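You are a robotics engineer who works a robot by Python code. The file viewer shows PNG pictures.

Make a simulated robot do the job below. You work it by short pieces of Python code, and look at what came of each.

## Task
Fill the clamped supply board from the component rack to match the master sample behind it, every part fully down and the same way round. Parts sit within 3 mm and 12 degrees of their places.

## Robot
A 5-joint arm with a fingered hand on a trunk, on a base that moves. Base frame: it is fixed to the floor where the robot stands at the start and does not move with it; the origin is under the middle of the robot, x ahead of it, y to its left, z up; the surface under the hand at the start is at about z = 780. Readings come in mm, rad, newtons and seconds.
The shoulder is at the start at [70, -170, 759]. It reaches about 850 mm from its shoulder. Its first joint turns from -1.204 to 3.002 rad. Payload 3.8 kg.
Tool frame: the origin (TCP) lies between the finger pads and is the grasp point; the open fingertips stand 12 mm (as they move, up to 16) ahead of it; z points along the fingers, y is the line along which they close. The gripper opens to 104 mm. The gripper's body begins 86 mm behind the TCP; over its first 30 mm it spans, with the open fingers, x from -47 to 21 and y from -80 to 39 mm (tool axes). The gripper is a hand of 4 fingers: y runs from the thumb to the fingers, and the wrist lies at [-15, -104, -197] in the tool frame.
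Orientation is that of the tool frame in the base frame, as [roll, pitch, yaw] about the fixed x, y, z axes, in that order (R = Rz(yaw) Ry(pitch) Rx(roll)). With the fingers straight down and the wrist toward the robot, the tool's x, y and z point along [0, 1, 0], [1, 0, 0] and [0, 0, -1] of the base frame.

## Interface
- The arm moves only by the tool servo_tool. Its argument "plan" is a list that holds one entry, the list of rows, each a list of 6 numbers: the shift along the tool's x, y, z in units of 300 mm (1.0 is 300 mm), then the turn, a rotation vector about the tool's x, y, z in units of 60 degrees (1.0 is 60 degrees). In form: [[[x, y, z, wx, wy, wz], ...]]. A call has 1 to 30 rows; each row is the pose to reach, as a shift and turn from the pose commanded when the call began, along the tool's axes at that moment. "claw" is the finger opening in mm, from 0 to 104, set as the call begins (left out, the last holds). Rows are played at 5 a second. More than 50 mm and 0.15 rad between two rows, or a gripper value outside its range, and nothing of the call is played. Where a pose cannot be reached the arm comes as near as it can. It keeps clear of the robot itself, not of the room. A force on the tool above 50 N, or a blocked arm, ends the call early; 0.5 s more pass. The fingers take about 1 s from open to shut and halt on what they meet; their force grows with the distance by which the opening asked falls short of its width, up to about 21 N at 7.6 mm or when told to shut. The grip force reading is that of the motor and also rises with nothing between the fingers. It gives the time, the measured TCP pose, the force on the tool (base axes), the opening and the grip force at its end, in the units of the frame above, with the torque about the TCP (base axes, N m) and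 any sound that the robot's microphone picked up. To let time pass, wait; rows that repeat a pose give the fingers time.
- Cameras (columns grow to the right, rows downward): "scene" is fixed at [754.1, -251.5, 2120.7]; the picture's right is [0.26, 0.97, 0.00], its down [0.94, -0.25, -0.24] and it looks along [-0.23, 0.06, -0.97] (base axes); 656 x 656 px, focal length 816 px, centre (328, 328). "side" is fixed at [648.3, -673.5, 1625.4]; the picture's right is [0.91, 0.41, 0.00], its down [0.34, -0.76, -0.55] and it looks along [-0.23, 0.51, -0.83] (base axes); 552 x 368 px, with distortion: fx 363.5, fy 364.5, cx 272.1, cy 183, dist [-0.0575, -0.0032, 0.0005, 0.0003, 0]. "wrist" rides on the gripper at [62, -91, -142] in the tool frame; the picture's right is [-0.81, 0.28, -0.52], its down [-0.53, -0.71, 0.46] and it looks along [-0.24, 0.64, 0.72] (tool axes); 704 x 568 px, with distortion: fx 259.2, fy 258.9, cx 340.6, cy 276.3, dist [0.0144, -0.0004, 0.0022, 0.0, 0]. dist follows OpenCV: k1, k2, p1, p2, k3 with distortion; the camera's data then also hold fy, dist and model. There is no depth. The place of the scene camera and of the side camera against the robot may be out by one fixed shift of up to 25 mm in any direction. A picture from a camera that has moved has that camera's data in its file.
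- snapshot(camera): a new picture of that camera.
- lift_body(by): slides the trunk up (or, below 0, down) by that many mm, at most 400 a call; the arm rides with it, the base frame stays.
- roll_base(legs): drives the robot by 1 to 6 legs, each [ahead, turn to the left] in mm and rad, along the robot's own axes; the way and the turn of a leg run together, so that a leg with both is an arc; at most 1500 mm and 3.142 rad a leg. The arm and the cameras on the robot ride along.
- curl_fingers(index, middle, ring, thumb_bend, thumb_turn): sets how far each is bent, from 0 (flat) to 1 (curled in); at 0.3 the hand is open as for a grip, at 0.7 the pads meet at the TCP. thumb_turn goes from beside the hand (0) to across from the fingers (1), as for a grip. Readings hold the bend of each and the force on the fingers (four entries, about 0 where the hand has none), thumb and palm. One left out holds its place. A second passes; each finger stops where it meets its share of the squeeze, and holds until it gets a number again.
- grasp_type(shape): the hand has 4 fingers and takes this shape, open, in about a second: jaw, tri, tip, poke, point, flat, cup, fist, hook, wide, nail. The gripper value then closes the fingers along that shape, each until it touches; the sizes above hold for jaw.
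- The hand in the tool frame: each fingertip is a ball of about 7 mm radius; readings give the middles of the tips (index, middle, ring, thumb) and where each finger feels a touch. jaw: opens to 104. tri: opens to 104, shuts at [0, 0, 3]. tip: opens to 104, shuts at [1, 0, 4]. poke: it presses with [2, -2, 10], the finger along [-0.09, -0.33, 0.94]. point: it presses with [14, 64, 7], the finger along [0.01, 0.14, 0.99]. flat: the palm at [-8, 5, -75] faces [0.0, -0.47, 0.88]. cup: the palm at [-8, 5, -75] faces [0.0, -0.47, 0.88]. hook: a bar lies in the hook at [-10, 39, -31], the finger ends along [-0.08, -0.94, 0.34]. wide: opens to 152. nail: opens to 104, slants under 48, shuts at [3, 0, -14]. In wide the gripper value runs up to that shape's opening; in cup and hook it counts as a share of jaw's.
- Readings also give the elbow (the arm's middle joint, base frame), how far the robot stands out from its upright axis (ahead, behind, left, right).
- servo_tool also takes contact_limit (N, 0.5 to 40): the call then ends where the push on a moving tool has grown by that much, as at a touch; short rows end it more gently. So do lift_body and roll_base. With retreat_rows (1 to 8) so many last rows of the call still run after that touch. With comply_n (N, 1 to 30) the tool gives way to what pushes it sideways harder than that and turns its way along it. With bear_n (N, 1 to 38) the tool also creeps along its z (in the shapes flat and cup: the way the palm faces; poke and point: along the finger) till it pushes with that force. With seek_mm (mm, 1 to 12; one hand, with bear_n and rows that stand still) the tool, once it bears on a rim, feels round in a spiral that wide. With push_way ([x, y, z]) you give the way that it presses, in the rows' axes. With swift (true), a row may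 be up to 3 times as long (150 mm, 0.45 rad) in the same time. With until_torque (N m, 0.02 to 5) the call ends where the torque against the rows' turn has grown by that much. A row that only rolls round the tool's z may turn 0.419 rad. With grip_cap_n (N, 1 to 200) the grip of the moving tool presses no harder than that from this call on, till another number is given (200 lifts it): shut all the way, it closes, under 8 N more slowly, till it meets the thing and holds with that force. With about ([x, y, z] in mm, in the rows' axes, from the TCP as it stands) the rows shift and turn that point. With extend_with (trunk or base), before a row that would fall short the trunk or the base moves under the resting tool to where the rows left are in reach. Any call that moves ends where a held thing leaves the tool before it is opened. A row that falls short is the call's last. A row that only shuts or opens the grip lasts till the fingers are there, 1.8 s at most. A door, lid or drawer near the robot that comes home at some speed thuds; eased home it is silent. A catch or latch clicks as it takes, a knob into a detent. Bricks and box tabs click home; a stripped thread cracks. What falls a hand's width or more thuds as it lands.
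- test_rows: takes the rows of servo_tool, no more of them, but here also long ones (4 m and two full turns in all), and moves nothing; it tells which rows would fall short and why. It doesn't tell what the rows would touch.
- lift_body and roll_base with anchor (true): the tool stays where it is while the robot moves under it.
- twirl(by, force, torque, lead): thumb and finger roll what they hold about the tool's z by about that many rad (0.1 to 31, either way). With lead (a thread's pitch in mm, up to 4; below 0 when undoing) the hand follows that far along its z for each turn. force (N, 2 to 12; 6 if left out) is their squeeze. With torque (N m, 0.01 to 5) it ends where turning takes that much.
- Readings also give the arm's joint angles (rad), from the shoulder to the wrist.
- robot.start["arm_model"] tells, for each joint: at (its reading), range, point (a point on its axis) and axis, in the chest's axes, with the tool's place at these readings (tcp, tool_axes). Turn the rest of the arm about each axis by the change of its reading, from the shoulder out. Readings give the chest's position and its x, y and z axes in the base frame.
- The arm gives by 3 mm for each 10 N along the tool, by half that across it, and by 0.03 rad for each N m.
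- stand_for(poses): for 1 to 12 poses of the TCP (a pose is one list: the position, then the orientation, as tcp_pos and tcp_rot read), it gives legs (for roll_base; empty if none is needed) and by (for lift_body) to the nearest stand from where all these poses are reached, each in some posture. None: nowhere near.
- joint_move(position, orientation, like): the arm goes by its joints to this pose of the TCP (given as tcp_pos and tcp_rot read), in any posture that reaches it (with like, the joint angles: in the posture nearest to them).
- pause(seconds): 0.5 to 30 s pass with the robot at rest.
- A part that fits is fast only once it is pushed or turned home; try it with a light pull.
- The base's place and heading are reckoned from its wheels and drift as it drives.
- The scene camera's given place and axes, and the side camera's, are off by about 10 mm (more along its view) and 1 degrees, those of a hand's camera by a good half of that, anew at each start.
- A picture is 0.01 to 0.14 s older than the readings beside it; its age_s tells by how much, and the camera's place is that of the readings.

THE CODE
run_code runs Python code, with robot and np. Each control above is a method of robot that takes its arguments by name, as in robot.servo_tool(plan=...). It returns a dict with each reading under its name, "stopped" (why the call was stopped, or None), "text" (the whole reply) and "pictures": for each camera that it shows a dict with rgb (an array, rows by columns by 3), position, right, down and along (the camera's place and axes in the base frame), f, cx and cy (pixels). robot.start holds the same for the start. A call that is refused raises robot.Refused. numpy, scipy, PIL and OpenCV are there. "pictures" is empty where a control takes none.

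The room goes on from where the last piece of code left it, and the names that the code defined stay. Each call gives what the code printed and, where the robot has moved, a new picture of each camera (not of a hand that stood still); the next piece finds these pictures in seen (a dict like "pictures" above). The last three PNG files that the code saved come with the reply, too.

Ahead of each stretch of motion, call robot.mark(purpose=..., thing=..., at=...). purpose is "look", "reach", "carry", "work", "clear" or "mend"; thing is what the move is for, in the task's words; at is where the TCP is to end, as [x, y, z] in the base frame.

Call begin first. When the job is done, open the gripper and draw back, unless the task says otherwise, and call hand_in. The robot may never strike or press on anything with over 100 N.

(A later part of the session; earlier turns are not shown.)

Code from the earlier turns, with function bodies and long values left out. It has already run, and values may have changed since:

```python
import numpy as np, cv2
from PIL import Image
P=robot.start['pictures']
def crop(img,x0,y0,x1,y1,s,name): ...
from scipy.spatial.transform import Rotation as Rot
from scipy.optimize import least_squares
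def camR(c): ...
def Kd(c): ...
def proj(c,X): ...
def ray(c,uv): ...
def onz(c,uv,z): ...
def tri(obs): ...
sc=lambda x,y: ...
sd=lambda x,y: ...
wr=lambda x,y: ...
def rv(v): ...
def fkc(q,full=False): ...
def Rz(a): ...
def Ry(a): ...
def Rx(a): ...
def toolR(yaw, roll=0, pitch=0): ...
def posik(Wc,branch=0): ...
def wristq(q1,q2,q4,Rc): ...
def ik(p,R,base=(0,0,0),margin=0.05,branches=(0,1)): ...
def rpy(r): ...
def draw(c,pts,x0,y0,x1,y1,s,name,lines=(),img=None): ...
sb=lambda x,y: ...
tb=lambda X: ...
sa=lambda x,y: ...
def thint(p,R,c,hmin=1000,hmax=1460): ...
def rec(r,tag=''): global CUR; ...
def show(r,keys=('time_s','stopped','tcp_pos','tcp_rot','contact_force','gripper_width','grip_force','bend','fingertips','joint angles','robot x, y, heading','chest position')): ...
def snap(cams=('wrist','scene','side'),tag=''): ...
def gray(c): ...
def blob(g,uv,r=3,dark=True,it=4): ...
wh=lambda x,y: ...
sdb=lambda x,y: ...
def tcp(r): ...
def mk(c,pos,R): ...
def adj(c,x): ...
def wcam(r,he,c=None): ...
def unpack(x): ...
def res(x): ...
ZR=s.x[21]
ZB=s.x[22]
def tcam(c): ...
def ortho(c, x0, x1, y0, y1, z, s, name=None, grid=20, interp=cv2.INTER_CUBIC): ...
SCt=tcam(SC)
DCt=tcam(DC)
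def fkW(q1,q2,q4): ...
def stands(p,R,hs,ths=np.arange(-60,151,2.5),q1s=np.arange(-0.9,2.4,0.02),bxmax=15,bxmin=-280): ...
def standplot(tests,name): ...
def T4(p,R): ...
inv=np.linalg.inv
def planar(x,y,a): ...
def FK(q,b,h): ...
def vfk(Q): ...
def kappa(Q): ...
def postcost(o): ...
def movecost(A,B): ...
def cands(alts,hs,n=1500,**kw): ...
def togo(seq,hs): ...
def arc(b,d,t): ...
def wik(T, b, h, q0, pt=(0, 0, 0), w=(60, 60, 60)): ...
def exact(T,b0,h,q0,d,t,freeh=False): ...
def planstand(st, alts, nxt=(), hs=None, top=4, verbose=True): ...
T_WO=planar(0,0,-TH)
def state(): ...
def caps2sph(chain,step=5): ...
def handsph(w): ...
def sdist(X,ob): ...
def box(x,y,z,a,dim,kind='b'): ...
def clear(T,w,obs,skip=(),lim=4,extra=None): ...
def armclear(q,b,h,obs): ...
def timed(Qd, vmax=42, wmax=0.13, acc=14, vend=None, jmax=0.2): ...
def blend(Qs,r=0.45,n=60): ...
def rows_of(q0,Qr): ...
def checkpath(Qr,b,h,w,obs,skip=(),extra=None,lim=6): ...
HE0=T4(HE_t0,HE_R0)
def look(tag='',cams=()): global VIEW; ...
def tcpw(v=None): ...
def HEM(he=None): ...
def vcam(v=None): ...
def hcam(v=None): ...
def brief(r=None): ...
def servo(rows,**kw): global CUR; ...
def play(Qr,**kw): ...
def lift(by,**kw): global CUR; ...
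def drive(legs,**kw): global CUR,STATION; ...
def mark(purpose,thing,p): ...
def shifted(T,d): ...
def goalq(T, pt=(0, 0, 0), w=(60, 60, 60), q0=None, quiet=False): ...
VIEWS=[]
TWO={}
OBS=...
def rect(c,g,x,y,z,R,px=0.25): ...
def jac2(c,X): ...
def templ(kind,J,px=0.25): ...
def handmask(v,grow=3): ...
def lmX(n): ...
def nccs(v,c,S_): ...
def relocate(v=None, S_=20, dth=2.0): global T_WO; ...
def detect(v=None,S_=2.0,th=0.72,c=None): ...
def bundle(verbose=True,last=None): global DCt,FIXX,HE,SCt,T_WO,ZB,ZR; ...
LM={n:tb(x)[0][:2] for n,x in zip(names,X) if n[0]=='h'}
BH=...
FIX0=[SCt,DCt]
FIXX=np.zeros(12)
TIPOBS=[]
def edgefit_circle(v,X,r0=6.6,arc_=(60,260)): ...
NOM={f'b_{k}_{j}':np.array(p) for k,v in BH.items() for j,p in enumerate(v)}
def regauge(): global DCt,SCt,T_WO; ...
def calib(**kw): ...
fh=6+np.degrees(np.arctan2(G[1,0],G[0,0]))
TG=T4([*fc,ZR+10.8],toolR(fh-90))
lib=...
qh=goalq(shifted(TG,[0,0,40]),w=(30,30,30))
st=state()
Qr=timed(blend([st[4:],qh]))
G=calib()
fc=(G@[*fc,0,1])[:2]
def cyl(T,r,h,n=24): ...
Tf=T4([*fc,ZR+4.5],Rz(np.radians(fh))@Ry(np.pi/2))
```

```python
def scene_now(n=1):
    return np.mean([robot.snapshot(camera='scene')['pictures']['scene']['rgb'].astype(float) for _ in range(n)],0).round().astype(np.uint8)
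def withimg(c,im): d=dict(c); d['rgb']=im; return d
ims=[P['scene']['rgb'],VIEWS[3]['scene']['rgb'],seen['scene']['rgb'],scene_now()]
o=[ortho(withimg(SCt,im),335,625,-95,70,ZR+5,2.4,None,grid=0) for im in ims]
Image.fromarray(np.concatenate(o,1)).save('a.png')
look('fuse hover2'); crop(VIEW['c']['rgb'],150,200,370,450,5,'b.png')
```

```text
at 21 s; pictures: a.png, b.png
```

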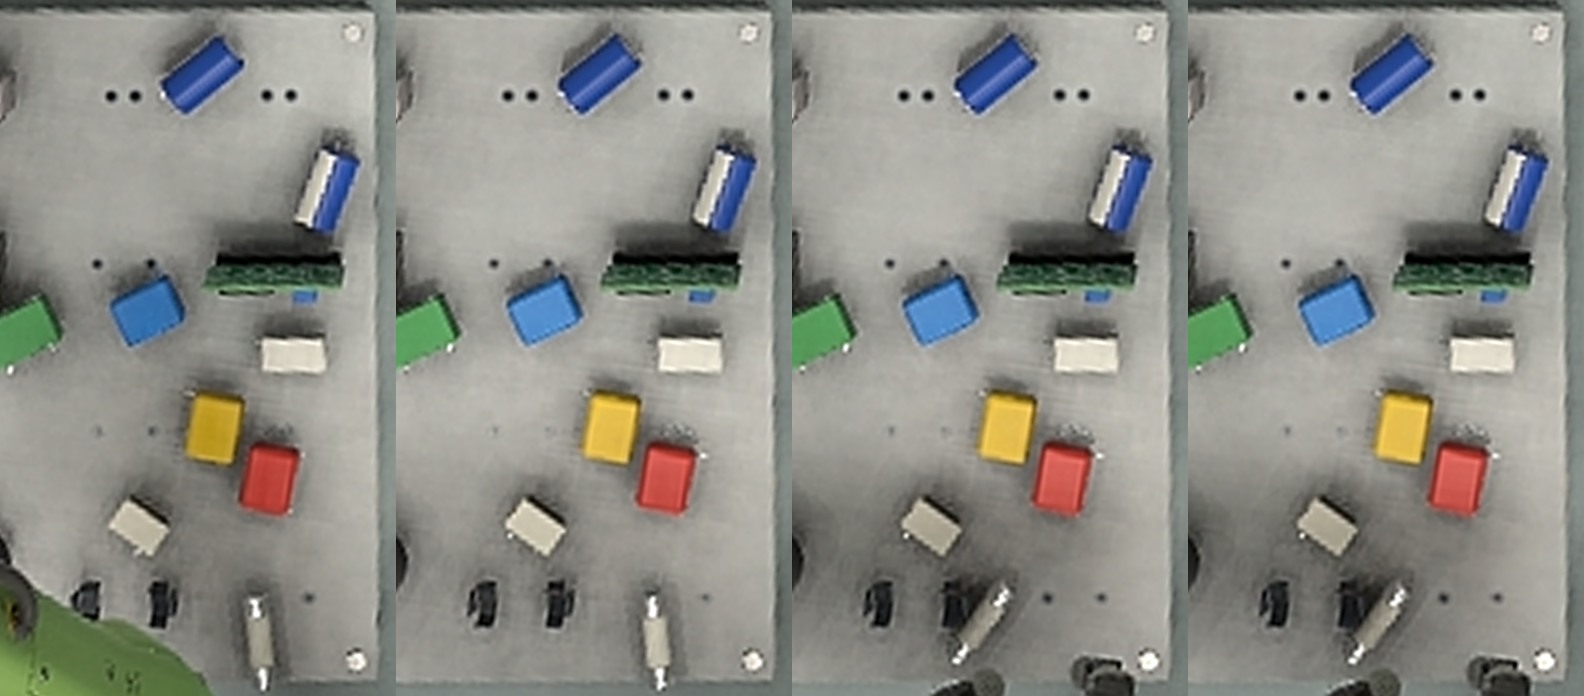

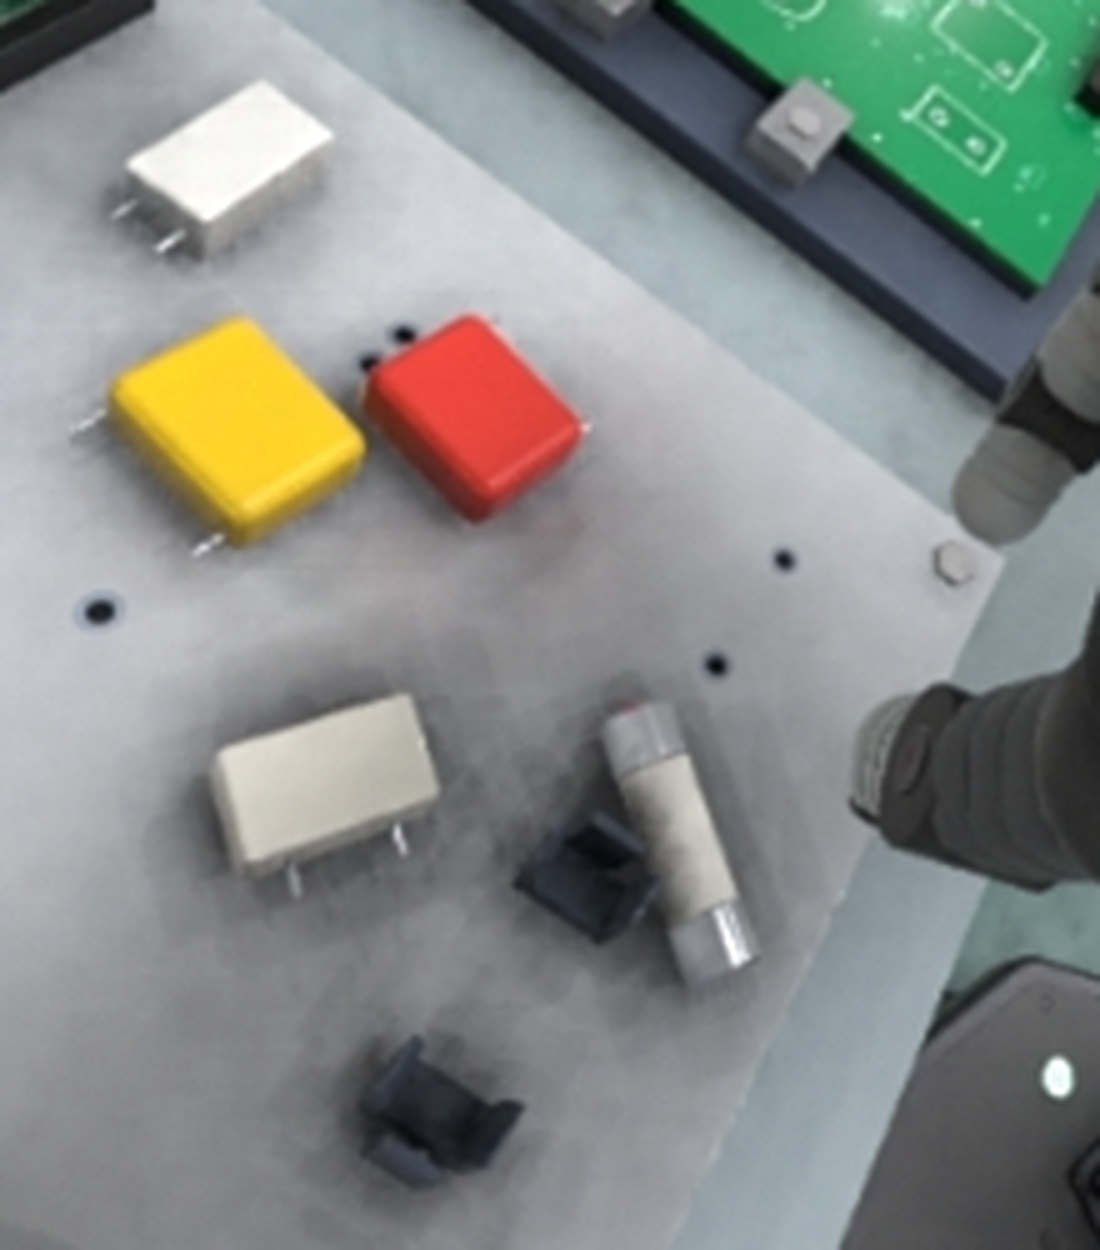

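```python
lib=r'''
from scipy.spatial import ConvexHull
_sp=np.array([(np.cos(a)*np.cos(b),np.sin(a)*np.cos(b),np.sin(b)) for a in np.radians([0,22.5,45,67.5,90]) for b in np.radians([0,22.5,45,67.5,90])])
def rbox(a,b,h,r=0.01):
    # part frame: origin bottom middle, x along the pin row, z up
    o=[]
    for sx in(-1,1):
        for sy in(-1,1):
            for sz in(-1,1): o.append((np.array([a/2-r,b/2-r,h/2-r])+r*(_sp if r>0.1 else _sp[:1]))*[sx,sy,sz]+[0,0,h/2])
    return np.concatenate(o)
def rcyl(d,h,r=0.0,n=48):
    a=np.linspace(0,2*np.pi,n,endpoint=False); f=lambda rr,z:np.c_[rr*np.cos(a),rr*np.sin(a),np.full(n,z)]
    return np.concatenate([f(d/2,r),f(d/2,h-r)]+([f(d/2-r,0),f(d/2-r,h)] if r else []))
def tf(T,X): return np.atleast_2d(X)@T[:3,:3].T+T[:3,3]
def hullpoly(c,X): u=proj(c,X); return u[ConvexHull(u).vertices]
def occl(c,Xs,m=None,grow=2):
    m=np.zeros(c['rgb'].shape[:2],np.uint8) if m is None else m.copy(); k=np.zeros_like(m)
    for X in Xs: cv2.fillPoly(k,[hullpoly(c,X).round().astype(np.int32)],1)
    return m|cv2.dilate(k,np.ones((2*grow+1,)*2,np.uint8))
def silh(c,V,step=1.5):
    u=proj(c,V); hv=ConvexHull(u).vertices; o=[]; acc=0
    for a,b in zip(hv,np.roll(hv,-1)):
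        d=u[b]-u[a]; L=np.hypot(*d)
        while acc<L: o.append((a,b,acc/L,d[1]/L,-d[0]/L)); acc+=step
        acc-=L
    return np.array(o)
def edgesearch(im,u,n,S_,mode=None):
    s_=np.arange(-S_-1,S_+1.01,0.2); Pp=u[:,None]+s_[None,:,None]*n[:,None]; t=np.c_[-n[:,1],n[:,0]]
    val=sum(cv2.remap(im,(Pp[...,0]+k*t[:,:1]).astype(np.float32),(Pp[...,1]+k*t[:,1:]).astype(np.float32),cv2.INTER_CUBIC) for k in(-.8,0,.8))/3
    g=np.linalg.norm((val[:,8:]-val[:,:-8]).reshape(len(u),len(s_)-8,-1),axis=2); sc_=s_[4:-4]
    i=np.argmax(g*np.exp(-sc_**2/(2*(S_*1.2)**2)),1); r=np.arange(len(u))
    for _ in range(4):
        i=np.clip(i,1,len(sc_)-2); i=i+(g[r,i+1]>g[r,i]).astype(int)-(g[r,i-1]>g[r,i]).astype(int)
    ok=(i>0)&(i<len(sc_)-1); i=np.clip(i,1,len(sc_)-2); a,b,c_=g[r,i-1],g[r,i],g[r,i+1]
    return sc_[i]+0.2*np.clip(0.5*(a-c_)/(a-2*b+c_-1e-9),-1,1),b*ok
def feat(c,mode):
    im=c['rgb'].astype(np.float32)
    if mode=='chroma':
        y=im.mean(2,keepdims=True); return (im-y)*1.3
    return im
def fit(fn,x0,sig,views,mode='rgb',S=(3,2,1.5,1.2),gmin=12,verbose=True):
    # fn(x) -> list of convex vertex sets; views: (camera, mask, weight); sig: prior spread (0 = fixed)
    x0=np.array(x0,float); sig=np.array(sig,float); fr=sig>0; x=x0.copy(); ims=[feat(c,mode) for c,_,_ in views]
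    for S_ in S:
        Vs=fn(x); D=[]
        for (c,m,w),im in zip(views,ims):
            for k,V in enumerate(Vs):
                e=silh(c,V); a,b,t,n=e[:,0].astype(int),e[:,1].astype(int),e[:,2:3],e[:,3:5]; u=proj(c,V[a]*(1-t)+V[b]*t)
                ok=(u[:,0]>4)&(u[:,1]>4)&(u[:,0]<im.shape[1]-5)&(u[:,1]<im.shape[0]-5); ui=np.clip(u.round().astype(int),0,[im.shape[1]-1,im.shape[0]-1])
                mm=occl(c,[W_ for j,W_ in enumerate(Vs) if j!=k],m,1) if len(Vs)>1 else m
                if mm is not None: ok&=mm[ui[:,1],ui[:,0]]==0
                if not ok.any(): continue
                d,g=edgesearch(im,u[ok],n[ok],S_); gd=g>gmin
                D.append((c,k,a[ok][gd],b[ok][gd],t[ok][gd],n[ok][gd],(u[ok]+d[:,None]*n[ok])[gd],w*np.clip(g[gd]/50,0.3,1)))
        def f(z):
            y=x.copy(); y[fr]=z; Vs=fn(y)
            return np.concatenate([((proj(c,Vs[k][a]*(1-t)+Vs[k][b]*t)-e)*n).sum(1)*w/0.3 for c,k,a,b,t,n,e,w in D if len(a)]+[(z-x0[fr])/sig[fr]])
        s_=least_squares(f,x[fr],loss='cauchy',f_scale=1.2,x_scale=1.0); x[fr]=s_.x
    sd_=np.zeros(len(x)); sd_[fr]=np.sqrt(np.diag(np.linalg.pinv(s_.jac.T@s_.jac)))
    if verbose: print('fit',x.round(2),'+-',sd_.round(2),'n',len(s_.fun),'med',round(float(np.median(np.abs(s_.fun))*.3),2))
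    return x
def overlay(c,Vs,lines=(),pts=(),size=520,pad=14,name=None,half=None):
    u=np.concatenate([proj(c,V) for V in list(Vs)+list(lines)]); m=(u.min(0)+u.max(0))/2; hf=half or int((u.max(0)-u.min(0)).max()/2+pad); s_=size/(2*hf)
    M=np.array([[s_,0,size/2-m[0]*s_],[0,s_,size/2-m[1]*s_]]); im=cv2.warpAffine(c['rgb'],M,(size,size),flags=cv2.INTER_CUBIC); f=lambda q:((q*s_+M[:,2])*16).round().astype(np.int32)
    for V in Vs:
        e=silh(c,V,step=7/s_); t=e[:,2:3]
        for q in f(proj(c,V[e[:,0].astype(int)]*(1-t)+V[e[:,1].astype(int)]*t)): cv2.circle(im,tuple(int(z) for z in q),16,(255,0,255),-1,cv2.LINE_AA,4)
    for L in lines: cv2.polylines(im,[f(proj(c,L))],False,(255,0,255),1,cv2.LINE_AA,4)
    if len(pts):
        for q in f(proj(c,pts)): cv2.circle(im,tuple(int(z) for z in q),32,(0,255,255),-1,cv2.LINE_AA,4)
    if name: Image.fromarray(im).save(name)
    return im
def sheet(ims,name='a.png',cols=3):
    ims=list(ims); ims+=[np.zeros_like(ims[0])]*(-len(ims)%cols if len(ims)>cols else 0)
    Image.fromarray(np.concatenate([np.concatenate(ims[i:i+cols],1) for i in range(0,len(ims),cols)],0)).save(name)
def lying(x,y,dl,hz,H,roll=0,pitch=0):
    # part lying with its pins toward heading dl; (x,y) under the body's middle; axis hz over the rack; part +y is down
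    R=Rz(np.radians(dl))@Ry(np.radians(pitch))@np.array([[0,1,0],[0,0,-1],[-1,0,0.]]).T@Rz(np.radians(roll))
    return T4(np.array([x,y,ZR+hz])-R[:,2]*H/2,R)
def vw(v,w=1,extra=()): c=vcam(v); return (c,occl(c,extra,handmask(v)),w)
'''
open('lib4.py','w').write(lib); exec(lib)
lib=open('lib2.py').read().replace("thumb=caps2sph([(0,-7-d,3,7),(0,-21-.8*d,-20,9),(0,-36-.5*d,-50,12),(-2,-50,-100,20)])","thumb=caps2sph([(0,-7-d,3,7.5),(0,-17-.85*d,-12,9.5),(0,-28-.55*d,-44,13),(0,-20-.2*d,-75,19),(0,-22,-100,19)])"); open('lib2.py','w').write(lib); exec(lib)
print(np.linalg.det(lying(0,0,0,0,0)[:3,:3]))
SN=withimg(SCt,scene_now(3)); V4=VIEW
ffn=lambda x:[tf(lying(x[0],x[1],x[2],x[3]/2,x[4]),rcyl(x[3],x[4]))]
xf=fit(ffn,[368,-11,-35,9.5,40],[5,5,10,1,2],[vw(V4,extra=[rbox(16,10,16)+[373,3,ZR]]),(SN,None,0.5)],S=(4,3,2,1.5))
film=lambda x:[tf(lying(x[0],x[1],x[2],x[4]/2,x[5]),rbox(x[3],x[4],x[5],x[6]))]
XF={}
for n,x0 in dict(yel=[448,-20,82],redA=[427,-43,-98],blue=[496,7,27],redB=[433,149,145]).items():
    XF[n]=fit(film,x0+[27.5,12,21,2],[4,4,8,2,2,2,1],[vw(V4),vw(VIEWS[3]),vw(VIEWS[0]),(SN,None,0.5)],mode='chroma')
sheet([overlay(vcam(V4),ffn(xf)),overlay(vcam(V4),film(XF['yel'])+film(XF['redA'])),overlay(vcam(VIEWS[3]),film(XF['redB']))])
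```

```text
1.0
fit [368.07 -10.18 -36.27  10.11  42.22] +- [0.09 0.07 0.19 0.06 0.21] n 111 med 0.09
fit [447.85 -19.71  79.35  25.77  13.14  19.72   2.68] +- [0.06 0.11 0.32 0.21 0.31 0.2  0.3 ] n 186 med 0.14
fit [ 426.91  -42.55 -101.36   25.01   12.5    19.73    2.01] +- [0.06 0.11 0.37 0.23 0.33 0.29 0.41] n 171 med 0.12
fit [495.77   8.19  25.41  25.49  14.28  19.64   2.95] +- [0.05 0.05 0.19 0.2  0.18 0.16 0.21] n 294 med 0.12
fit [431.23 150.13 146.08  26.16  13.9   19.09   3.23] +- [0.03 0.04 0.21 0.1  0.19 0.09 0.18] n 220 med 0.18
at 21 s; pictures: a.png
```

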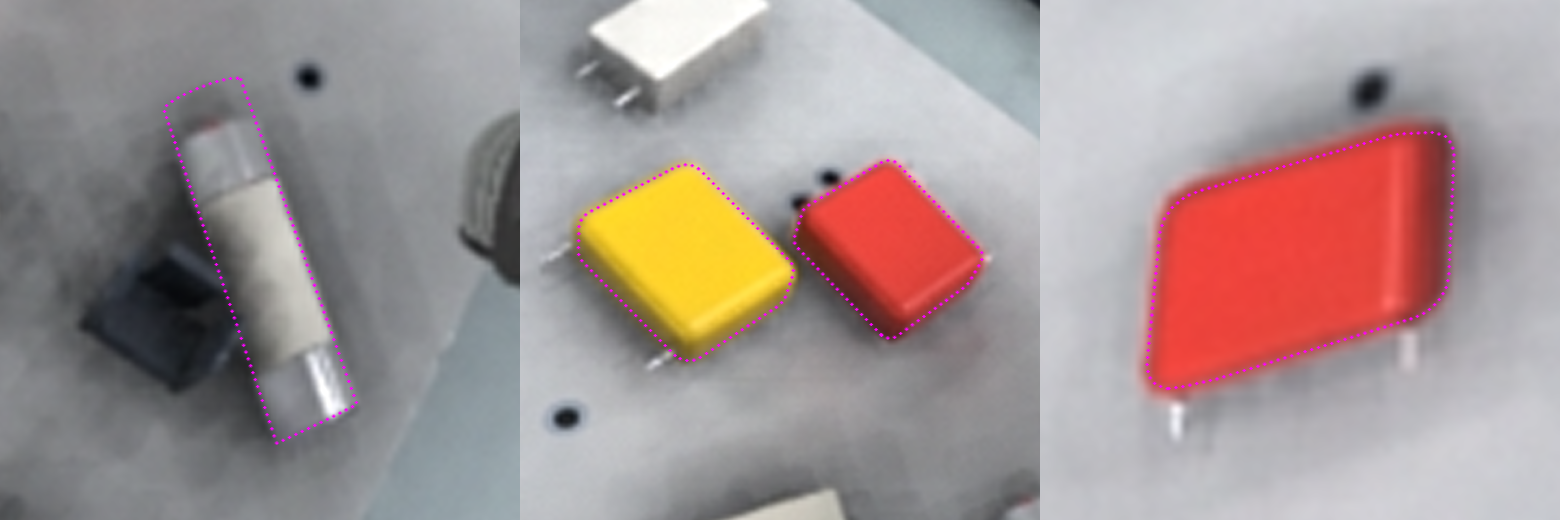

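```python
xf=fit(ffn,[366.5,-9,-36.3,10,38.5],[5,5,10,0,1],[vw(V4,extra=[rbox(16,10,16)+[373,3,ZR]]),(SN,None,0.5)],S=(1.5,1.2))
xb=fit(lambda x:[tf(lying(x[0],x[1],x[2],5,x[4]),rcyl(x[3],x[4]))],[366.5,-9,-36.3,9.6,21],[5,5,10,.3,1],[vw(V4,extra=[rbox(16,10,16)+[373,3,ZR]]),(SN,None,0.5)],S=(2,1.5,1.2),mode='chroma',gmin=5)
def reobs():
    for k,(kind,T,d) in list(OBS.items()):
        if k in('table','wall','master'): continue
        if k=='rack': OBS[k]=box(479.5,83.5,780,0,(280,340,ZR-780))
        elif k=='board': OBS[k]=box(450.5,-327,780,0,(190,290,ZB-780))
        else: T[2,3]=ZR if T[1,3]>-100 else ZB
    OBS['table']=box(604,-100,730,0,(600,2400,50))
reobs()
st=state(); TG=T4([xf[0],xf[1],ZR+10.8],toolR(xf[2]))
print([(round(h),q.round(2)) for h,q in ik(TG[:3,3],TG[:3,:3],st[:3],margin=0)]); goalq(TG)
nxt=[[([368,-378,ZB+20],toolR(-90))],[([448,-20,ZR+9],toolR(-10,35))],[([452,-450,ZB+12],toolR(0,-55))]]
pl=planstand(st,[(TG[:3,3],TG[:3,:3])],nxt,top=6)
sheet([overlay(vcam(V4),ffn(xf)),overlay(vcam(V4),[tf(lying(*xb[:3],5,xb[4]),rcyl(xb[3],xb[4]))]),overlay(SN,ffn(xf),pad=6)])
```

```text
fit [366.31  -8.94 -36.32  10.    37.94] +- [0.41 0.3  0.21 0.   1.02] n 96 med 0.09
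fit [365.8   -8.97 -35.79   9.61  21.  ] +- [0.2  0.23 1.9  0.29 0.35] n 58 med 0.05
[(1273, array([-0.27,  0.65,  2.13, -2.  ,  1.84]))]
goal err [ 0. -0.  0.] deg [ 5.3  8.5 -0.3] q [-0.24  0.47  1.59 -1.45  1.79]
c=7.32 alt0 leg -135,19.8 base -176,-206,81 h 1438 q [-0.14  0.57  1.33 -1.5   2.04] k 1.9 kz 1.3 e 0.00
c=7.67 alt0 leg -89,14.0 base -165,-162,75 h 1398 q [-0.23  0.59  1.59 -1.63  2.01] k 2.0 kz 1.2 e 0.00
c=8.21 alt0 leg -146,14.1 base -186,-214,75 h 1358 q [-0.06  0.6   1.57 -1.74  1.91] k 2.0 kz 1.1 e 0.00
c=8.61 alt0 leg -248,24.0 base -203,-315,85 h 1398 q [ 0.13  0.6   1.12 -1.55  1.95] k 2.0 kz 1.2 e 0.00
c=8.66 alt0 leg -277,29.7 base -198,-345,91 h 1438 q [ 0.2   0.59  0.84 -1.38  2.  ] k 2.2 kz 1.5 e 0.00
c=9.49 alt0 leg -277,23.8 base -212,-342,85 h 1358 q [ 0.21  0.62  1.15 -1.65  1.89] k 2.1 kz 1.0 e 0.00
at 21 s; pictures: a.png
```

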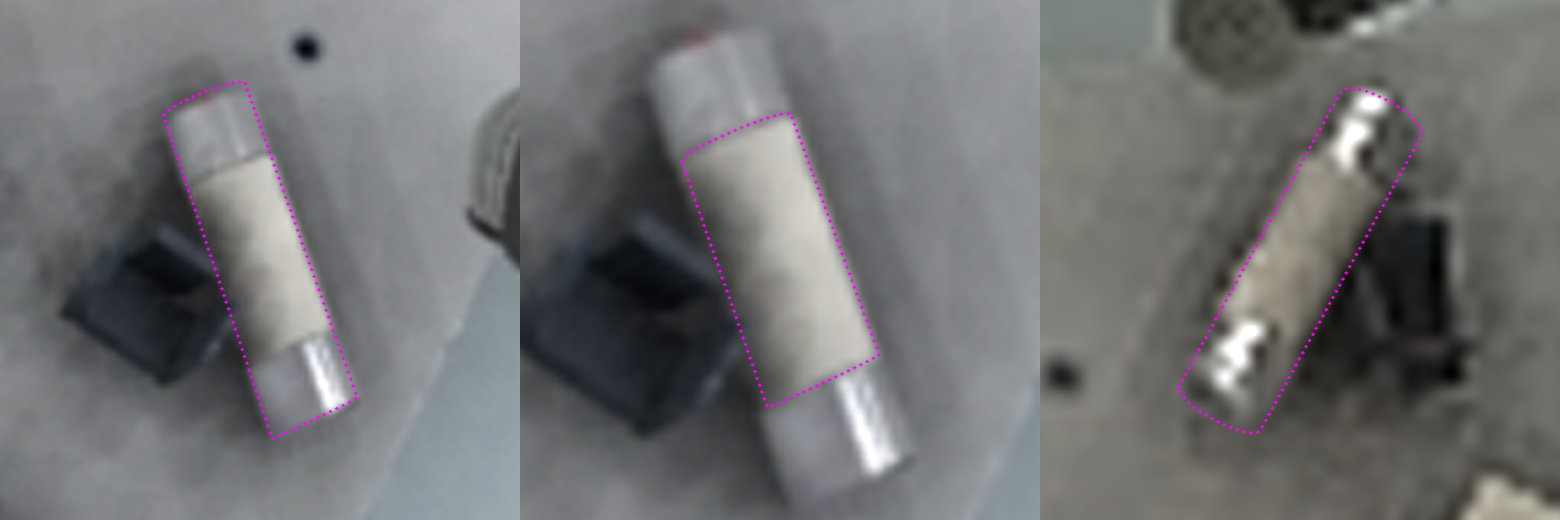

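```python
st=state()
for roll in range(-40,41,10):
    R=toolR(-36.3,roll); p=np.array([366,-8.9,ZR+7.8])+3.5*R[:,2]*-1
    q,e,a=wik(T4(p,R),st[:3],st[3],st[4:]); print(roll,a.round(1),q.round(2),[round(h) for h,q in ik(p,R,st[:3],margin=0.05)],clear(T4(p,R),48,OBS,('fuse',),lim=5)[:4])
```

```text
-40 [14.3  7.5 -6.3] [ 0.18  0.41  1.06 -1.78  1.35] [] [(np.float64(-2.9), 'thumb', 'capD'), (np.float64(0.7), 'thumb', 'rack'), (np.float64(1.2), 'index', 'rack')]
-30 [10.7  7.6 -4.1] [ 0.07  0.42  1.23 -1.75  1.44] [] [(np.float64(0.7), 'thumb', 'rack'), (np.float64(1.2), 'index', 'rack')]
-20 [ 8.1  7.4 -2.4] [-0.03  0.43  1.38 -1.68  1.55] [] [(np.float64(0.8), 'thumb', 'rack'), (np.float64(1.3), 'index', 'rack')]
-10 [ 6.3  7.6 -1.2] [-0.14  0.45  1.5  -1.58  1.67] [] [(np.float64(0.8), 'thumb', 'rack'), (np.float64(1.3), 'index', 'rack')]
0 [ 5.3  8.5 -0.3] [-0.24  0.47  1.6  -1.46  1.79] [] [(np.float64(0.8), 'thumb', 'rack'), (np.float64(1.3), 'index', 'rack')]
10 [ 4.6 10.5  0.5] [-0.33  0.49  1.65 -1.31  1.92] [1263] [(np.float64(0.8), 'thumb', 'rack'), (np.float64(1.3), 'index', 'rack')]
20 [ 3.9 13.6  1.7] [-0.41  0.52  1.68 -1.15  2.04] [1233] [(np.float64(0.8), 'thumb', 'rack'), (np.float64(1.3), 'index', 'rack')]
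30 [ 2.8 17.8  3.3] [-0.48  0.54  1.68 -0.99  2.15] [] [(np.float64(0.7), 'thumb', 'rack'), (np.float64(1.2), 'index', 'rack')]
40 [ 1.1 22.6  5.4] [-0.53  0.56  1.66 -0.83  2.24] [] [(np.float64(0.7), 'thumb', 'rack'), (np.float64(1.2), 'index', 'rack')]
at 21 s; pictures: none, as the robot has not moved
```

```python
def pinch(c,R,zt=3.6): return T4(np.array(c)-zt*R[:,2],R)
TG=pinch([366,-8.9,ZR+7.6],toolR(-36.3,13)); o=ik(TG[:3,3],TG[:3,:3],st[:3],margin=0.02); print(o,kappa(o[0][1]))
hg,qg=o[0]; Qr=timed(blend([st[4:],qg])); print(len(Qr),checkpath(Qr,st[:3],st[3],50,OBS,lim=15))
print(clear(shifted(TG,[0,0,30]),50,OBS,lim=15),clear(TG,50,OBS,lim=8))
mark('reach','fuse',TG[:3,3])
play(Qr,claw=50); lift(hg+30-state()[3]); look('fuse hover'); print(len(detect(VIEW,3)))
TIPOBS.append((VIEW['tips'][0].copy(),edgefit_circle(VIEW,VIEW['tips'][0],arc_=(50,215))[0],0.5)); calib()
xf=fit(ffn,[366,-8.9,-36.3,10,38],[5,5,10,0,0],[vw(VIEW,extra=[rbox(16,10,16)+[373,3,ZR]]),vw(V4,extra=[rbox(16,10,16)+[373,3,ZR]])],S=(1.5,1.2))
overlay(vcam(),ffn(xf),name='a.png',half=50,size=700); print(CUR['fingertips'])
```

```text
[(np.float64(1255.9620681968074), array([-0.434,  0.751,  2.272, -1.842,  2.107]))] (array([0.003]), array([0.001]), array([0.365]))
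10 ({}, (142, 'capD'))
[] [(np.float64(0.7), 'thumb', 'rack'), (np.float64(1.2), 'index', 'rack'), (np.float64(6.6), 'index', 'fuse')]
t=23.0 stop=None tcp [ 364.3  -11.3 1019.9] F [0.3, 0.4, -0.1] w 47.4 g 0.0 h 1437.5 q [-0.44  0.75  2.28 -1.85  2.11] 
t=25.3 stop=None tcp [364.2 -11.2 868.9] F [-0.3, -0.3, -0.1] w 47.4 g 0.0 h 1289.4 q [-0.44  0.75  2.27 -1.84  2.11] 
12
HE [-4.38  4.58 10.12  6.75 -4.16 -5.89] +- [0.33 0.3  0.4  0.95 0.85 2.44] ZR 826.49+-0.45 ZB 800.72+-0.66
views [(0, 3, 0.08), (1, 26, 0.1), (3, 27, 0.1), (4, 10, 0.08), (6, 12, 0.08)] fixed [0.11, 0.24] pose slack [0.11 0.13 0.13 1.66 0.62 0.19]
fit [365.69  -8.5  -36.74  10.    38.  ] +- [0.1  0.08 0.21 0.   0.  ] n 115 med 0.27
[[0.3, 31.3, 3.5], [-9.2, -4.5, -46.6], [-26.3, -6.2, -55.2], [0.2, -31.6, 4.2]]
at 25 s; pictures: scene, wrist, side, a.png
```

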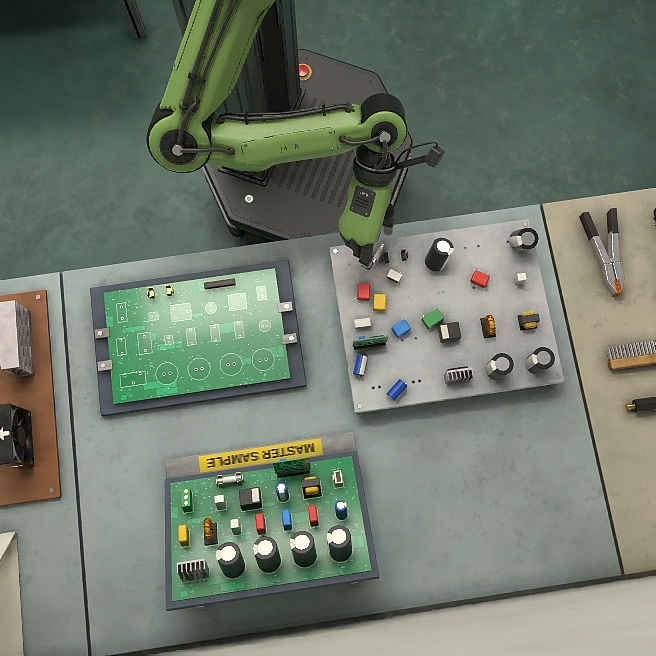

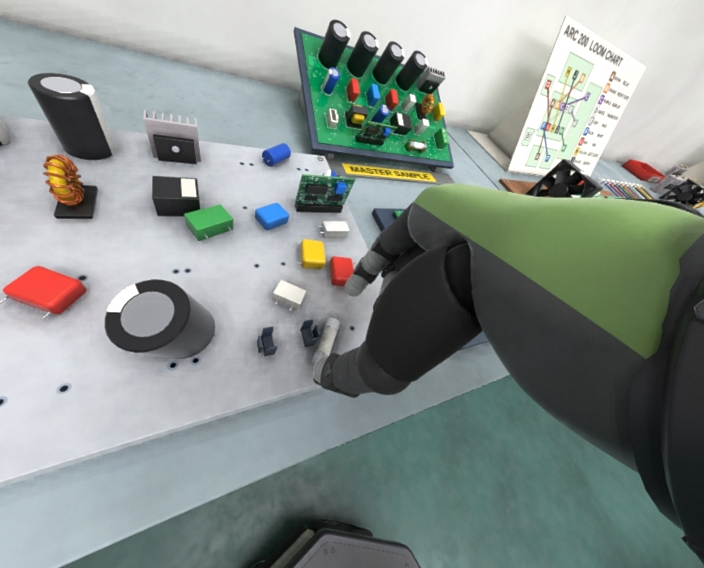

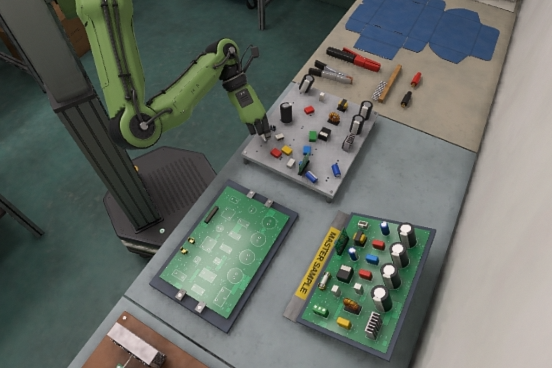

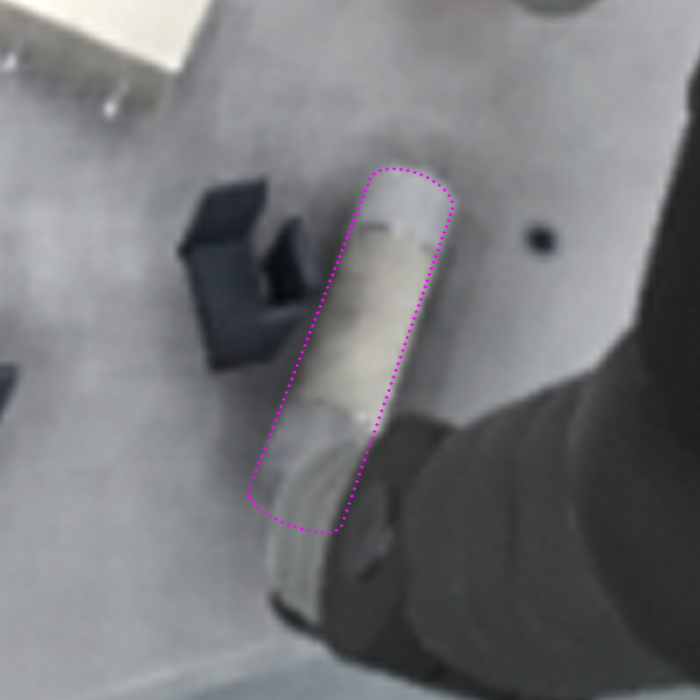

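```python
xf=fit(ffn,xf,[5,5,10,0,0],[vw(VIEW,extra=[rbox(16,10,16)+[373,3,ZR]])],S=(1.5,1.2))
TG=pinch([xf[0],xf[1],ZR+7.2],toolR(-36.5,13),3.9); st=state()
q1=goalq(shifted(TG,[0,0,14])); q2=goalq(shifted(TG,[0,0,-1.5]))
Qr=timed(blend([st[4:],q1,q2]),vmax=5,acc=4,vend=0.6); print(len(Qr),(vfk(Qr)[0][:,2]+st[3]).round(1))
play(Qr,contact_limit=2.0); look('fuse down'); print(CUR['text']); T=tcpw(); print(TG[:3,3],T[:3,3],tf(T,CUR['fingertips'])[[0,3]],ZR)
overlay(vcam(),ffn(xf),name='a.png',half=50,size=700);
```

```text
fit [365.76  -8.99 -36.39  10.    38.  ] +- [0.09 0.08 0.28 0.   0.  ] n 52 med 0.07
goal err [ 0. -0.  0.] deg [0.6 1.4 0.2] q [-0.44  0.73  2.22 -1.78  2.1 ]
goal err [ 0. -0.  0.] deg [1.  2.5 0.2] q [-0.44  0.7   2.17 -1.73  2.09]
12 [868.2 863.6 858.7 854.  849.8 846.1 843.  840.5 838.5 837.1 836.2 835.9]
t=27.7 stop=stopped in row 9: the force on the tool changed by as much as was asked; the commanded pose now lies on the row's line, as far along as the tool got tcp [365.4 -10.4 840.9] F [0.6, -0.3, 0.6] w 47.4 g 0.0 h 1289.3 q [-0.45  0.71  2.19 -1.74  2.1 ] 
time_s: 27.7
tcp_pos: [368.1, -73.0, 840.9]
tcp_rot: [-3.102, -0.219, 0.789]
contact_force: [0.6, -0.3, 0.6]
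ft_torque: [0.02, 0.0, -0.03]
gripper_width: 47.4
grip_force: 0.0
shape: tip
bend: [0.5, 0.93, 0.95, 0.53, 1.0]
finger forces: [0.1, 0.1, 0.0, 0.1, 0.0, 0.1]
fingertips: [[0.3, 31.3, 3.5], [-9.2, -4.5, -46.6], [-26.3, -6.2, -55.2], [0.2, -31.6, 4.2]]
joint angles: [-0.449, 0.714, 0.0, 2.192, 0.0, -1.738, 2.096]
elbow: [170.0, -316.6, 1043.0]
joints allow a turn about the tool's z of: [0.0, 0.0]
trunk travel left (down, up): [-741.0, 199.0]
robot x, y, heading: [-136.2, -68.8, 0.924]
stands out: [355.0, 272.0, 309.0, 469.0]
chest position: [-134.7, -69.9, 1289.3]
chest axes: [[0.6032, 0.7976, 0.0001], [-0.7976, 0.6032, 0.0001], [0.0001, -0.0002, 1.0]]
stopped in row 9: the force on the tool changed by as much as was asked; the commanded pose now lies on the row's line, as far along as the tool got
[365.238  -9.694 837.495] [365.617 -11.663 840.157] [[391.432 -29.132 835.639]
 [340.602   7.888 837.283]] 826.4946740943302
at 28 s; pictures: scene, wrist, side, a.png
```

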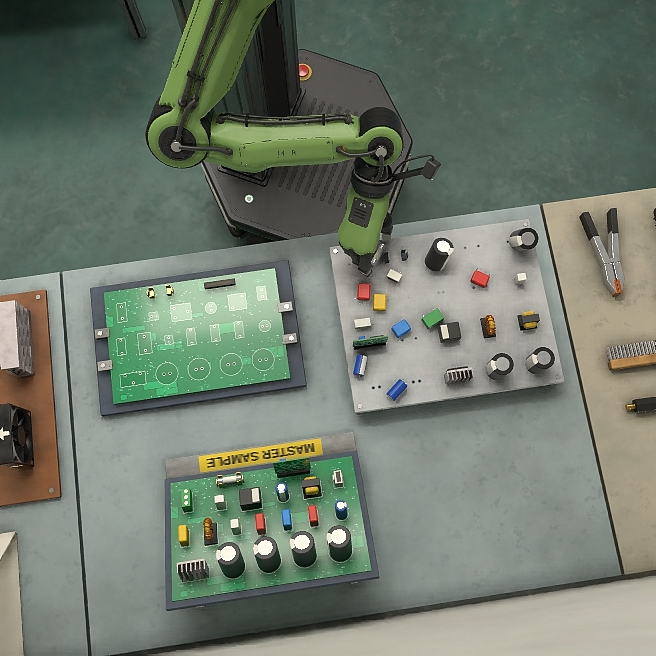

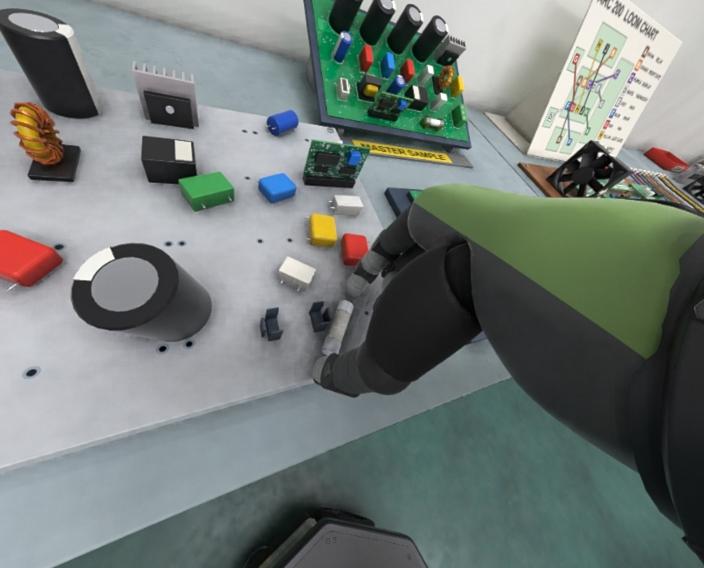

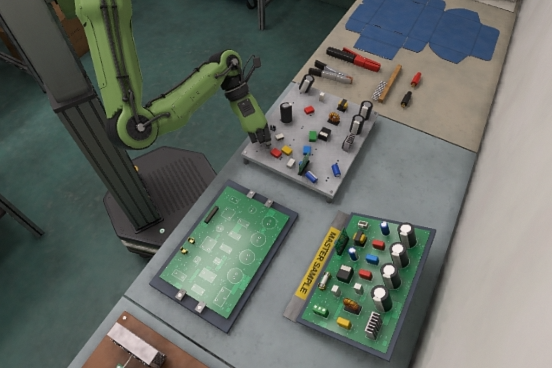

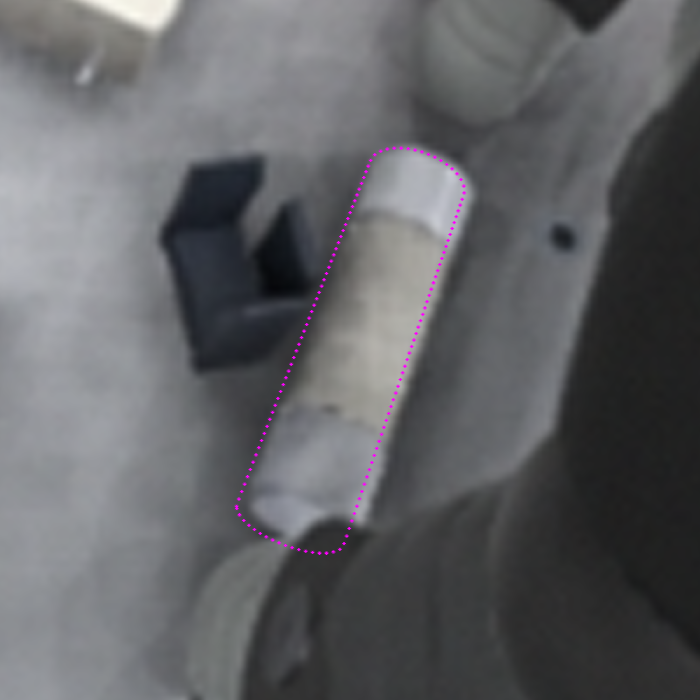

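```python
def pnp(v,free=(0,1,2,3,4,5),prior=(1,1,1,2,2,2)):
    names=list(v['obs']); X=np.array([lmX(n) for n in names]); u=np.array([v['obs'][n] for n in names]); T0=tcpw(v); H_=HEM()
    g=lambda x:T4(T0[:3,3]+x[:3],rv(x[3:]*1e-3)@T0[:3,:3])
    def f(x):
        T=g(x)@H_; return np.r_[((proj(mk(v['c'],T[:3,3],T[:3,:3]),X)-u)/0.15).ravel(),x/prior]
    s_=least_squares(f,np.zeros(6),loss='cauchy',f_scale=2); return g(s_.x),s_.x,np.sqrt(np.diag(inv(s_.jac.T@s_.jac)))
print(len(detect(VIEW,3)))
for v in (VIEWS[3],VIEWS[4],VIEWS[6],VIEW):
    T,x,sd_=pnp(v,prior=(3,3,3,5,5,5)); B=T_WO@inv(v['Two'])@FK(v['q'],v['st'][:3],v['st'][3])
    print(v['i'],'snap',tcpw(v)[:3,3].round(2),'vision-snap',x.round(2),sd_.round(2),'fk-snap',(B-tcpw(v))[:3,3].round(2))
c=CUR['pictures']['wrist']; print('reply',CUR['tcp_pos'],'reply cam',(T4(c['position'],camR(c))@inv(HE0))[:3,3])
for k in range(3):
    c=robot.snapshot(camera='wrist')['pictures']['wrist']; print((T4(c['position'],camR(c))@inv(HE0))[:3,3],c['age_s'])
c=seen['wrist']; print('seen',(T4(c['position'],camR(c))@inv(HE0))[:3,3])
```

```text
11
3 snap [354.64 -10.63 995.94] vision-snap [ 0.3   0.09 -0.01 -1.14  0.85 -0.41] [0.24 0.16 0.22 0.65 1.31 0.34] fk-snap [-0.32 -0.98 -0.4 ]
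4 snap [356.52 -35.49 880.47] vision-snap [-0.05 -0.08  0.15  0.06 -0.61  0.3 ] [0.07 0.15 0.2  1.96 1.01 0.41] fk-snap [-1.37 -0.11 -0.59]
6 snap [364.46  -9.98 870.33] vision-snap [-0.11  0.13 -0.45  1.04 -1.45 -0.28] [0.08 0.11 0.26 1.67 1.27 0.49] fk-snap [-0.2  -0.87 -0.14]
7 snap [365.62 -11.66 840.16] vision-snap [-0.03  1.11  0.15  1.39 -0.48 -1.49] [0.06 0.07 0.23 1.56 1.08 0.49] fk-snap [-0.63  0.42  0.54]
Traceback (most recent call last):
  File "code33", line 12, in <module>
    c=CUR['pictures']['wrist']; print('reply',CUR['tcp_pos'],'reply cam',(T4(c['position'],camR(c))@inv(HE0))[:3,3])
      ~~~~~~~~~~~~~~~^^^^^^^^^
KeyError: 'wrist'
at 28 s; pictures: none, as the robot has not moved
```

```python
print('reply',CUR['tcp_pos'],CUR['tcp_rot'],list(CUR['pictures']),'view',VIEW['To'][:3,3],Rot.from_matrix(VIEW['To'][:3,:3]).as_euler('xyz'))
for k in range(3):
    c=robot.snapshot(camera='wrist')['pictures']['wrist']; print((T4(c['position'],camR(c))@inv(HE0))[:3,3],c['age_s'])
c=seen['wrist']; print('seen',(T4(c['position'],camR(c))@inv(HE0))[:3,3])
```

```text
reply [368.1, -73.0, 840.9] [-3.102, -0.219, 0.789] [] view [368.105 -74.306 840.157] [-3.103 -0.218  0.788]
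[368.105 -74.306 840.157] 0.041
[368.105 -74.306 840.157] 0.041
[368.105 -74.306 840.157] 0.041
seen [368.105 -74.306 840.157]
at 28 s; pictures: none, as the robot has not moved
```

```python
lib=open('lib2.py').read()
lib=lib.replace("    To=T4(c['position'],camR(c))@inv(HE0)\n","""    To=T4(c['position'],camR(c))@inv(HE0); T2=T4(CUR['tcp_pos'],rpy(CUR['tcp_rot']))
    if np.linalg.norm((To-T2)[:3,3])<3: To=T4((To[:3,3]+T2[:3,3])/2,To[:3,:3]@rv(Rot.from_matrix(To[:3,:3].T@T2[:3,:3]).as_rotvec()/2))
    else: print('pose still settling',(To-T2)[:3,3])
""").replace("return (T_WO if v['station']==STATION else TWO[v['station']])@v['To']","return (T_WO if v['station']==STATION else TWO[v['station']])@v['To']@v.get('E',np.eye(4))")
open('lib2.py','w').write(lib); exec(lib)
lib=open('lib3.py').read().replace("(e/[.15,.15,.15,.6,.6,.6])","(e/[.5,.5,.5,1.1,1.1,1.1])").replace("    for n,p in zip(names,L): LM[n]=p[:2].copy()\n","    for n,p in zip(names,L): LM[n]=p[:2].copy()\n    for v,ee in zip(vs,e): v['E']=T4(ee[:3],rv(ee[3:]*1e-3))\n").replace("-u)/0.2).ravel() if","-u)/0.15).ravel() if").replace("**2))*.2),2) if","**2))*.15),2) if")
open('lib3.py','w').write(lib); exec(lib)
T2=T4(CUR['tcp_pos'],rpy(CUR['tcp_rot'])); VIEW['To'][:3,3]=(VIEW['To'][:3,3]+T2[:3,3])/2
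for v in VIEWS[:5]+VIEWS[6:]:
    if v['i']!=2: detect(v)
calib(); reobs()
xf=fit(ffn,xf,[5,5,10,0,0],[vw(VIEW,extra=[rbox(16,10,16)+[373,3,ZR]]),vw(VIEWS[6],extra=[rbox(16,10,16)+[373,3,ZR]]),vw(V4,extra=[rbox(16,10,16)+[373,3,ZR]])],S=(1.5,1.2))
T=tcpw(); tp=tf(T,CUR['fingertips'])[[0,3]]; print(tp,tp.mean(0),ZR)
TG=pinch([xf[0],xf[1],ZR+6.8],toolR(-36.5,13),3.9); st=state(); q2=goalq(TG)
Qr=np.linspace(st[4:],q2,5)[1:]; play(np.r_[Qr,Qr[-1:],Qr[-1:]],contact_limit=4); print(CUR['finger forces']); look('fuse down2'); detect(); calib(verbose=False)
T=tcpw(); tp=tf(T,CUR['fingertips'])[[0,3]]; print(tp,tp.mean(0),ZR)
```

```text
HE [-4.28  4.58 10.35  5.39 -3.92 -3.56] +- [0.49 0.6  0.71 1.08 1.08 3.15] ZR 826.50+-0.82 ZB 800.88+-0.90
views [(0, 3, 0.06), (1, 27, 0.09), (3, 27, 0.09), (4, 19, 0.07), (6, 12, 0.04), (7, 11, 0.05)] fixed [0.11, 0.26] pose slack [0.48 0.49 0.34 1.32 0.72 1.25]
fit [365.68  -8.65 -36.62  10.    38.  ] +- [0.05 0.05 0.16 0.   0.  ] n 177 med 0.28
[[391.508 -28.158 835.838]
 [340.671   8.85  837.51 ]] [366.09   -9.654 836.674] 826.4988630858825
goal err [ 0. -0.  0.] deg [1.  2.4 0.2] q [-0.44  0.7   2.18 -1.73  2.09]
t=28.9 stop=stopped in row 4: the force on the tool changed by as much as was asked; the commanded pose now lies on the row's line, as far along as the tool got tcp [365.4 -10.7 839.2] F [0.3, -0.4, -0.8] w 49.8 g 0.0 h 1289.3 q [-0.44  0.71  2.19 -1.74  2.09] 
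[0.1, 0.0, 0.0, 0.0, 0.0, 0.0]
[[391.806 -27.17  835.262]
 [339.898  10.322 838.257]] [365.852  -8.424 836.759] 826.2645436100793
at 29 s; pictures: scene, wrist, side
```

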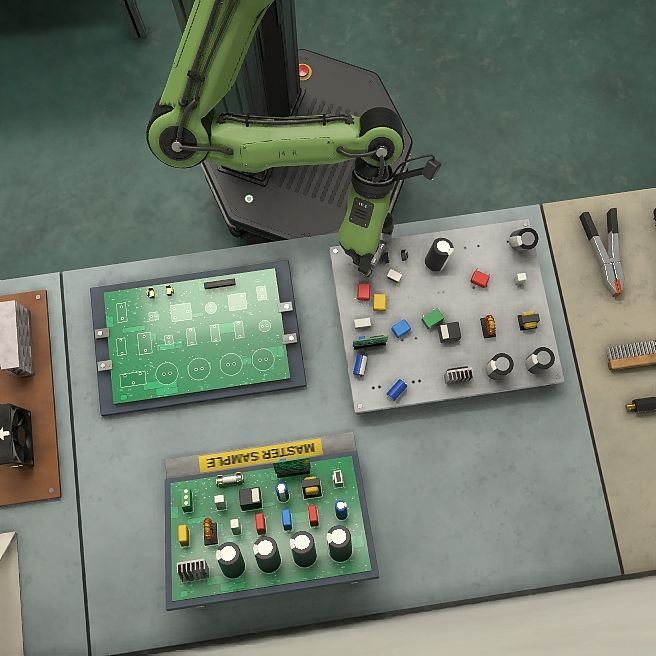

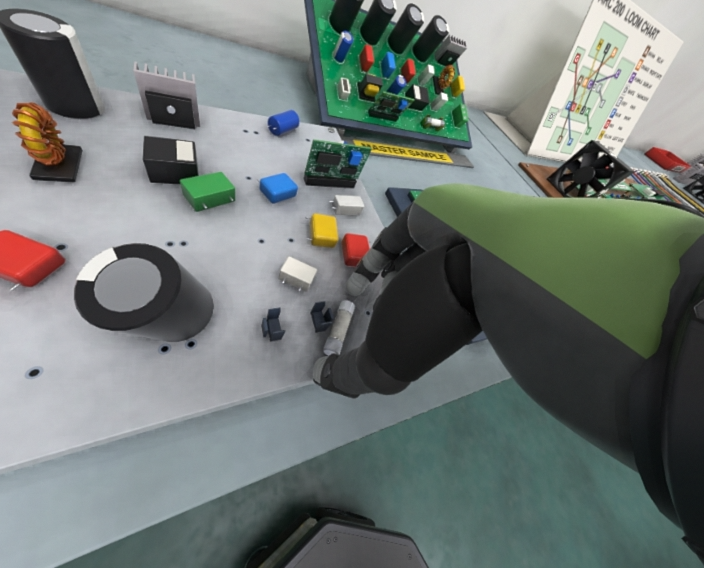

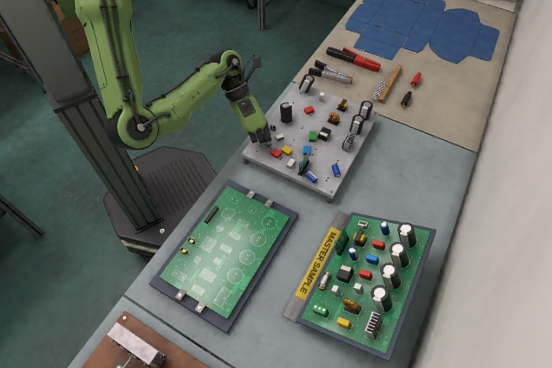

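```python
print(CUR['fingertips'],CUR['bend'])
lib=open('lib1.py').read().replace("Rot.from_matrix(F[:3,:3]@T[:3,:3].T).as_rotvec()*w]","Wm@Rot.from_matrix(F[:3,:3]@T[:3,:3].T).as_rotvec()]").replace("    pt=np.r_[pt,1.]\n","    pt=np.r_[pt,1.]; Wm=np.diag(w) if np.ndim(w)==1 else np.array(w)\n").replace("np.degrees(s_.fun[3:]/w)","np.degrees(np.linalg.solve(Wm,s_.fun[3:]))"); open('lib1.py','w').write(lib); exec(lib)
st=state()
for roll in (0,5,9,13,17,21,25):
    Tt=pinch([xf[0],xf[1],ZR+8.6],toolR(-36.5,roll),3.9); q,e,a=wik(Tt,st[:3],st[3],st[4:]); print(roll,(Rz(np.radians(36.5))@a).round(1),q.round(2))
crop(VIEW['c']['rgb'],295,260,395,400,7,'a.png')
```

```text
[[0.3, 31.3, 3.5], [-9.2, -4.5, -46.6], [-26.3, -6.2, -55.2], [0.3, -32.8, 3.0]] [0.51, 0.93, 0.95, 0.53, 1.0]
0 [-0.  1.  0.] [-0.27  0.63  2.09 -1.96  1.84]
5 [-0.1  1.2  0.1] [-0.33  0.65  2.13 -1.88  1.93]
9 [-0.3  1.7  0.1] [-0.39  0.68  2.16 -1.81  2.01]
13 [-0.6  2.5  0.2] [-0.44  0.7   2.18 -1.74  2.09]
17 [-1.2  3.5  0.4] [-0.49  0.73  2.2  -1.67  2.17]
21 [-2.1  4.7  0.5] [-0.54  0.76  2.21 -1.6   2.25]
25 [-3.3  6.   0.7] [-0.58  0.79  2.22 -1.54  2.33]
at 29 s; pictures: a.png
```

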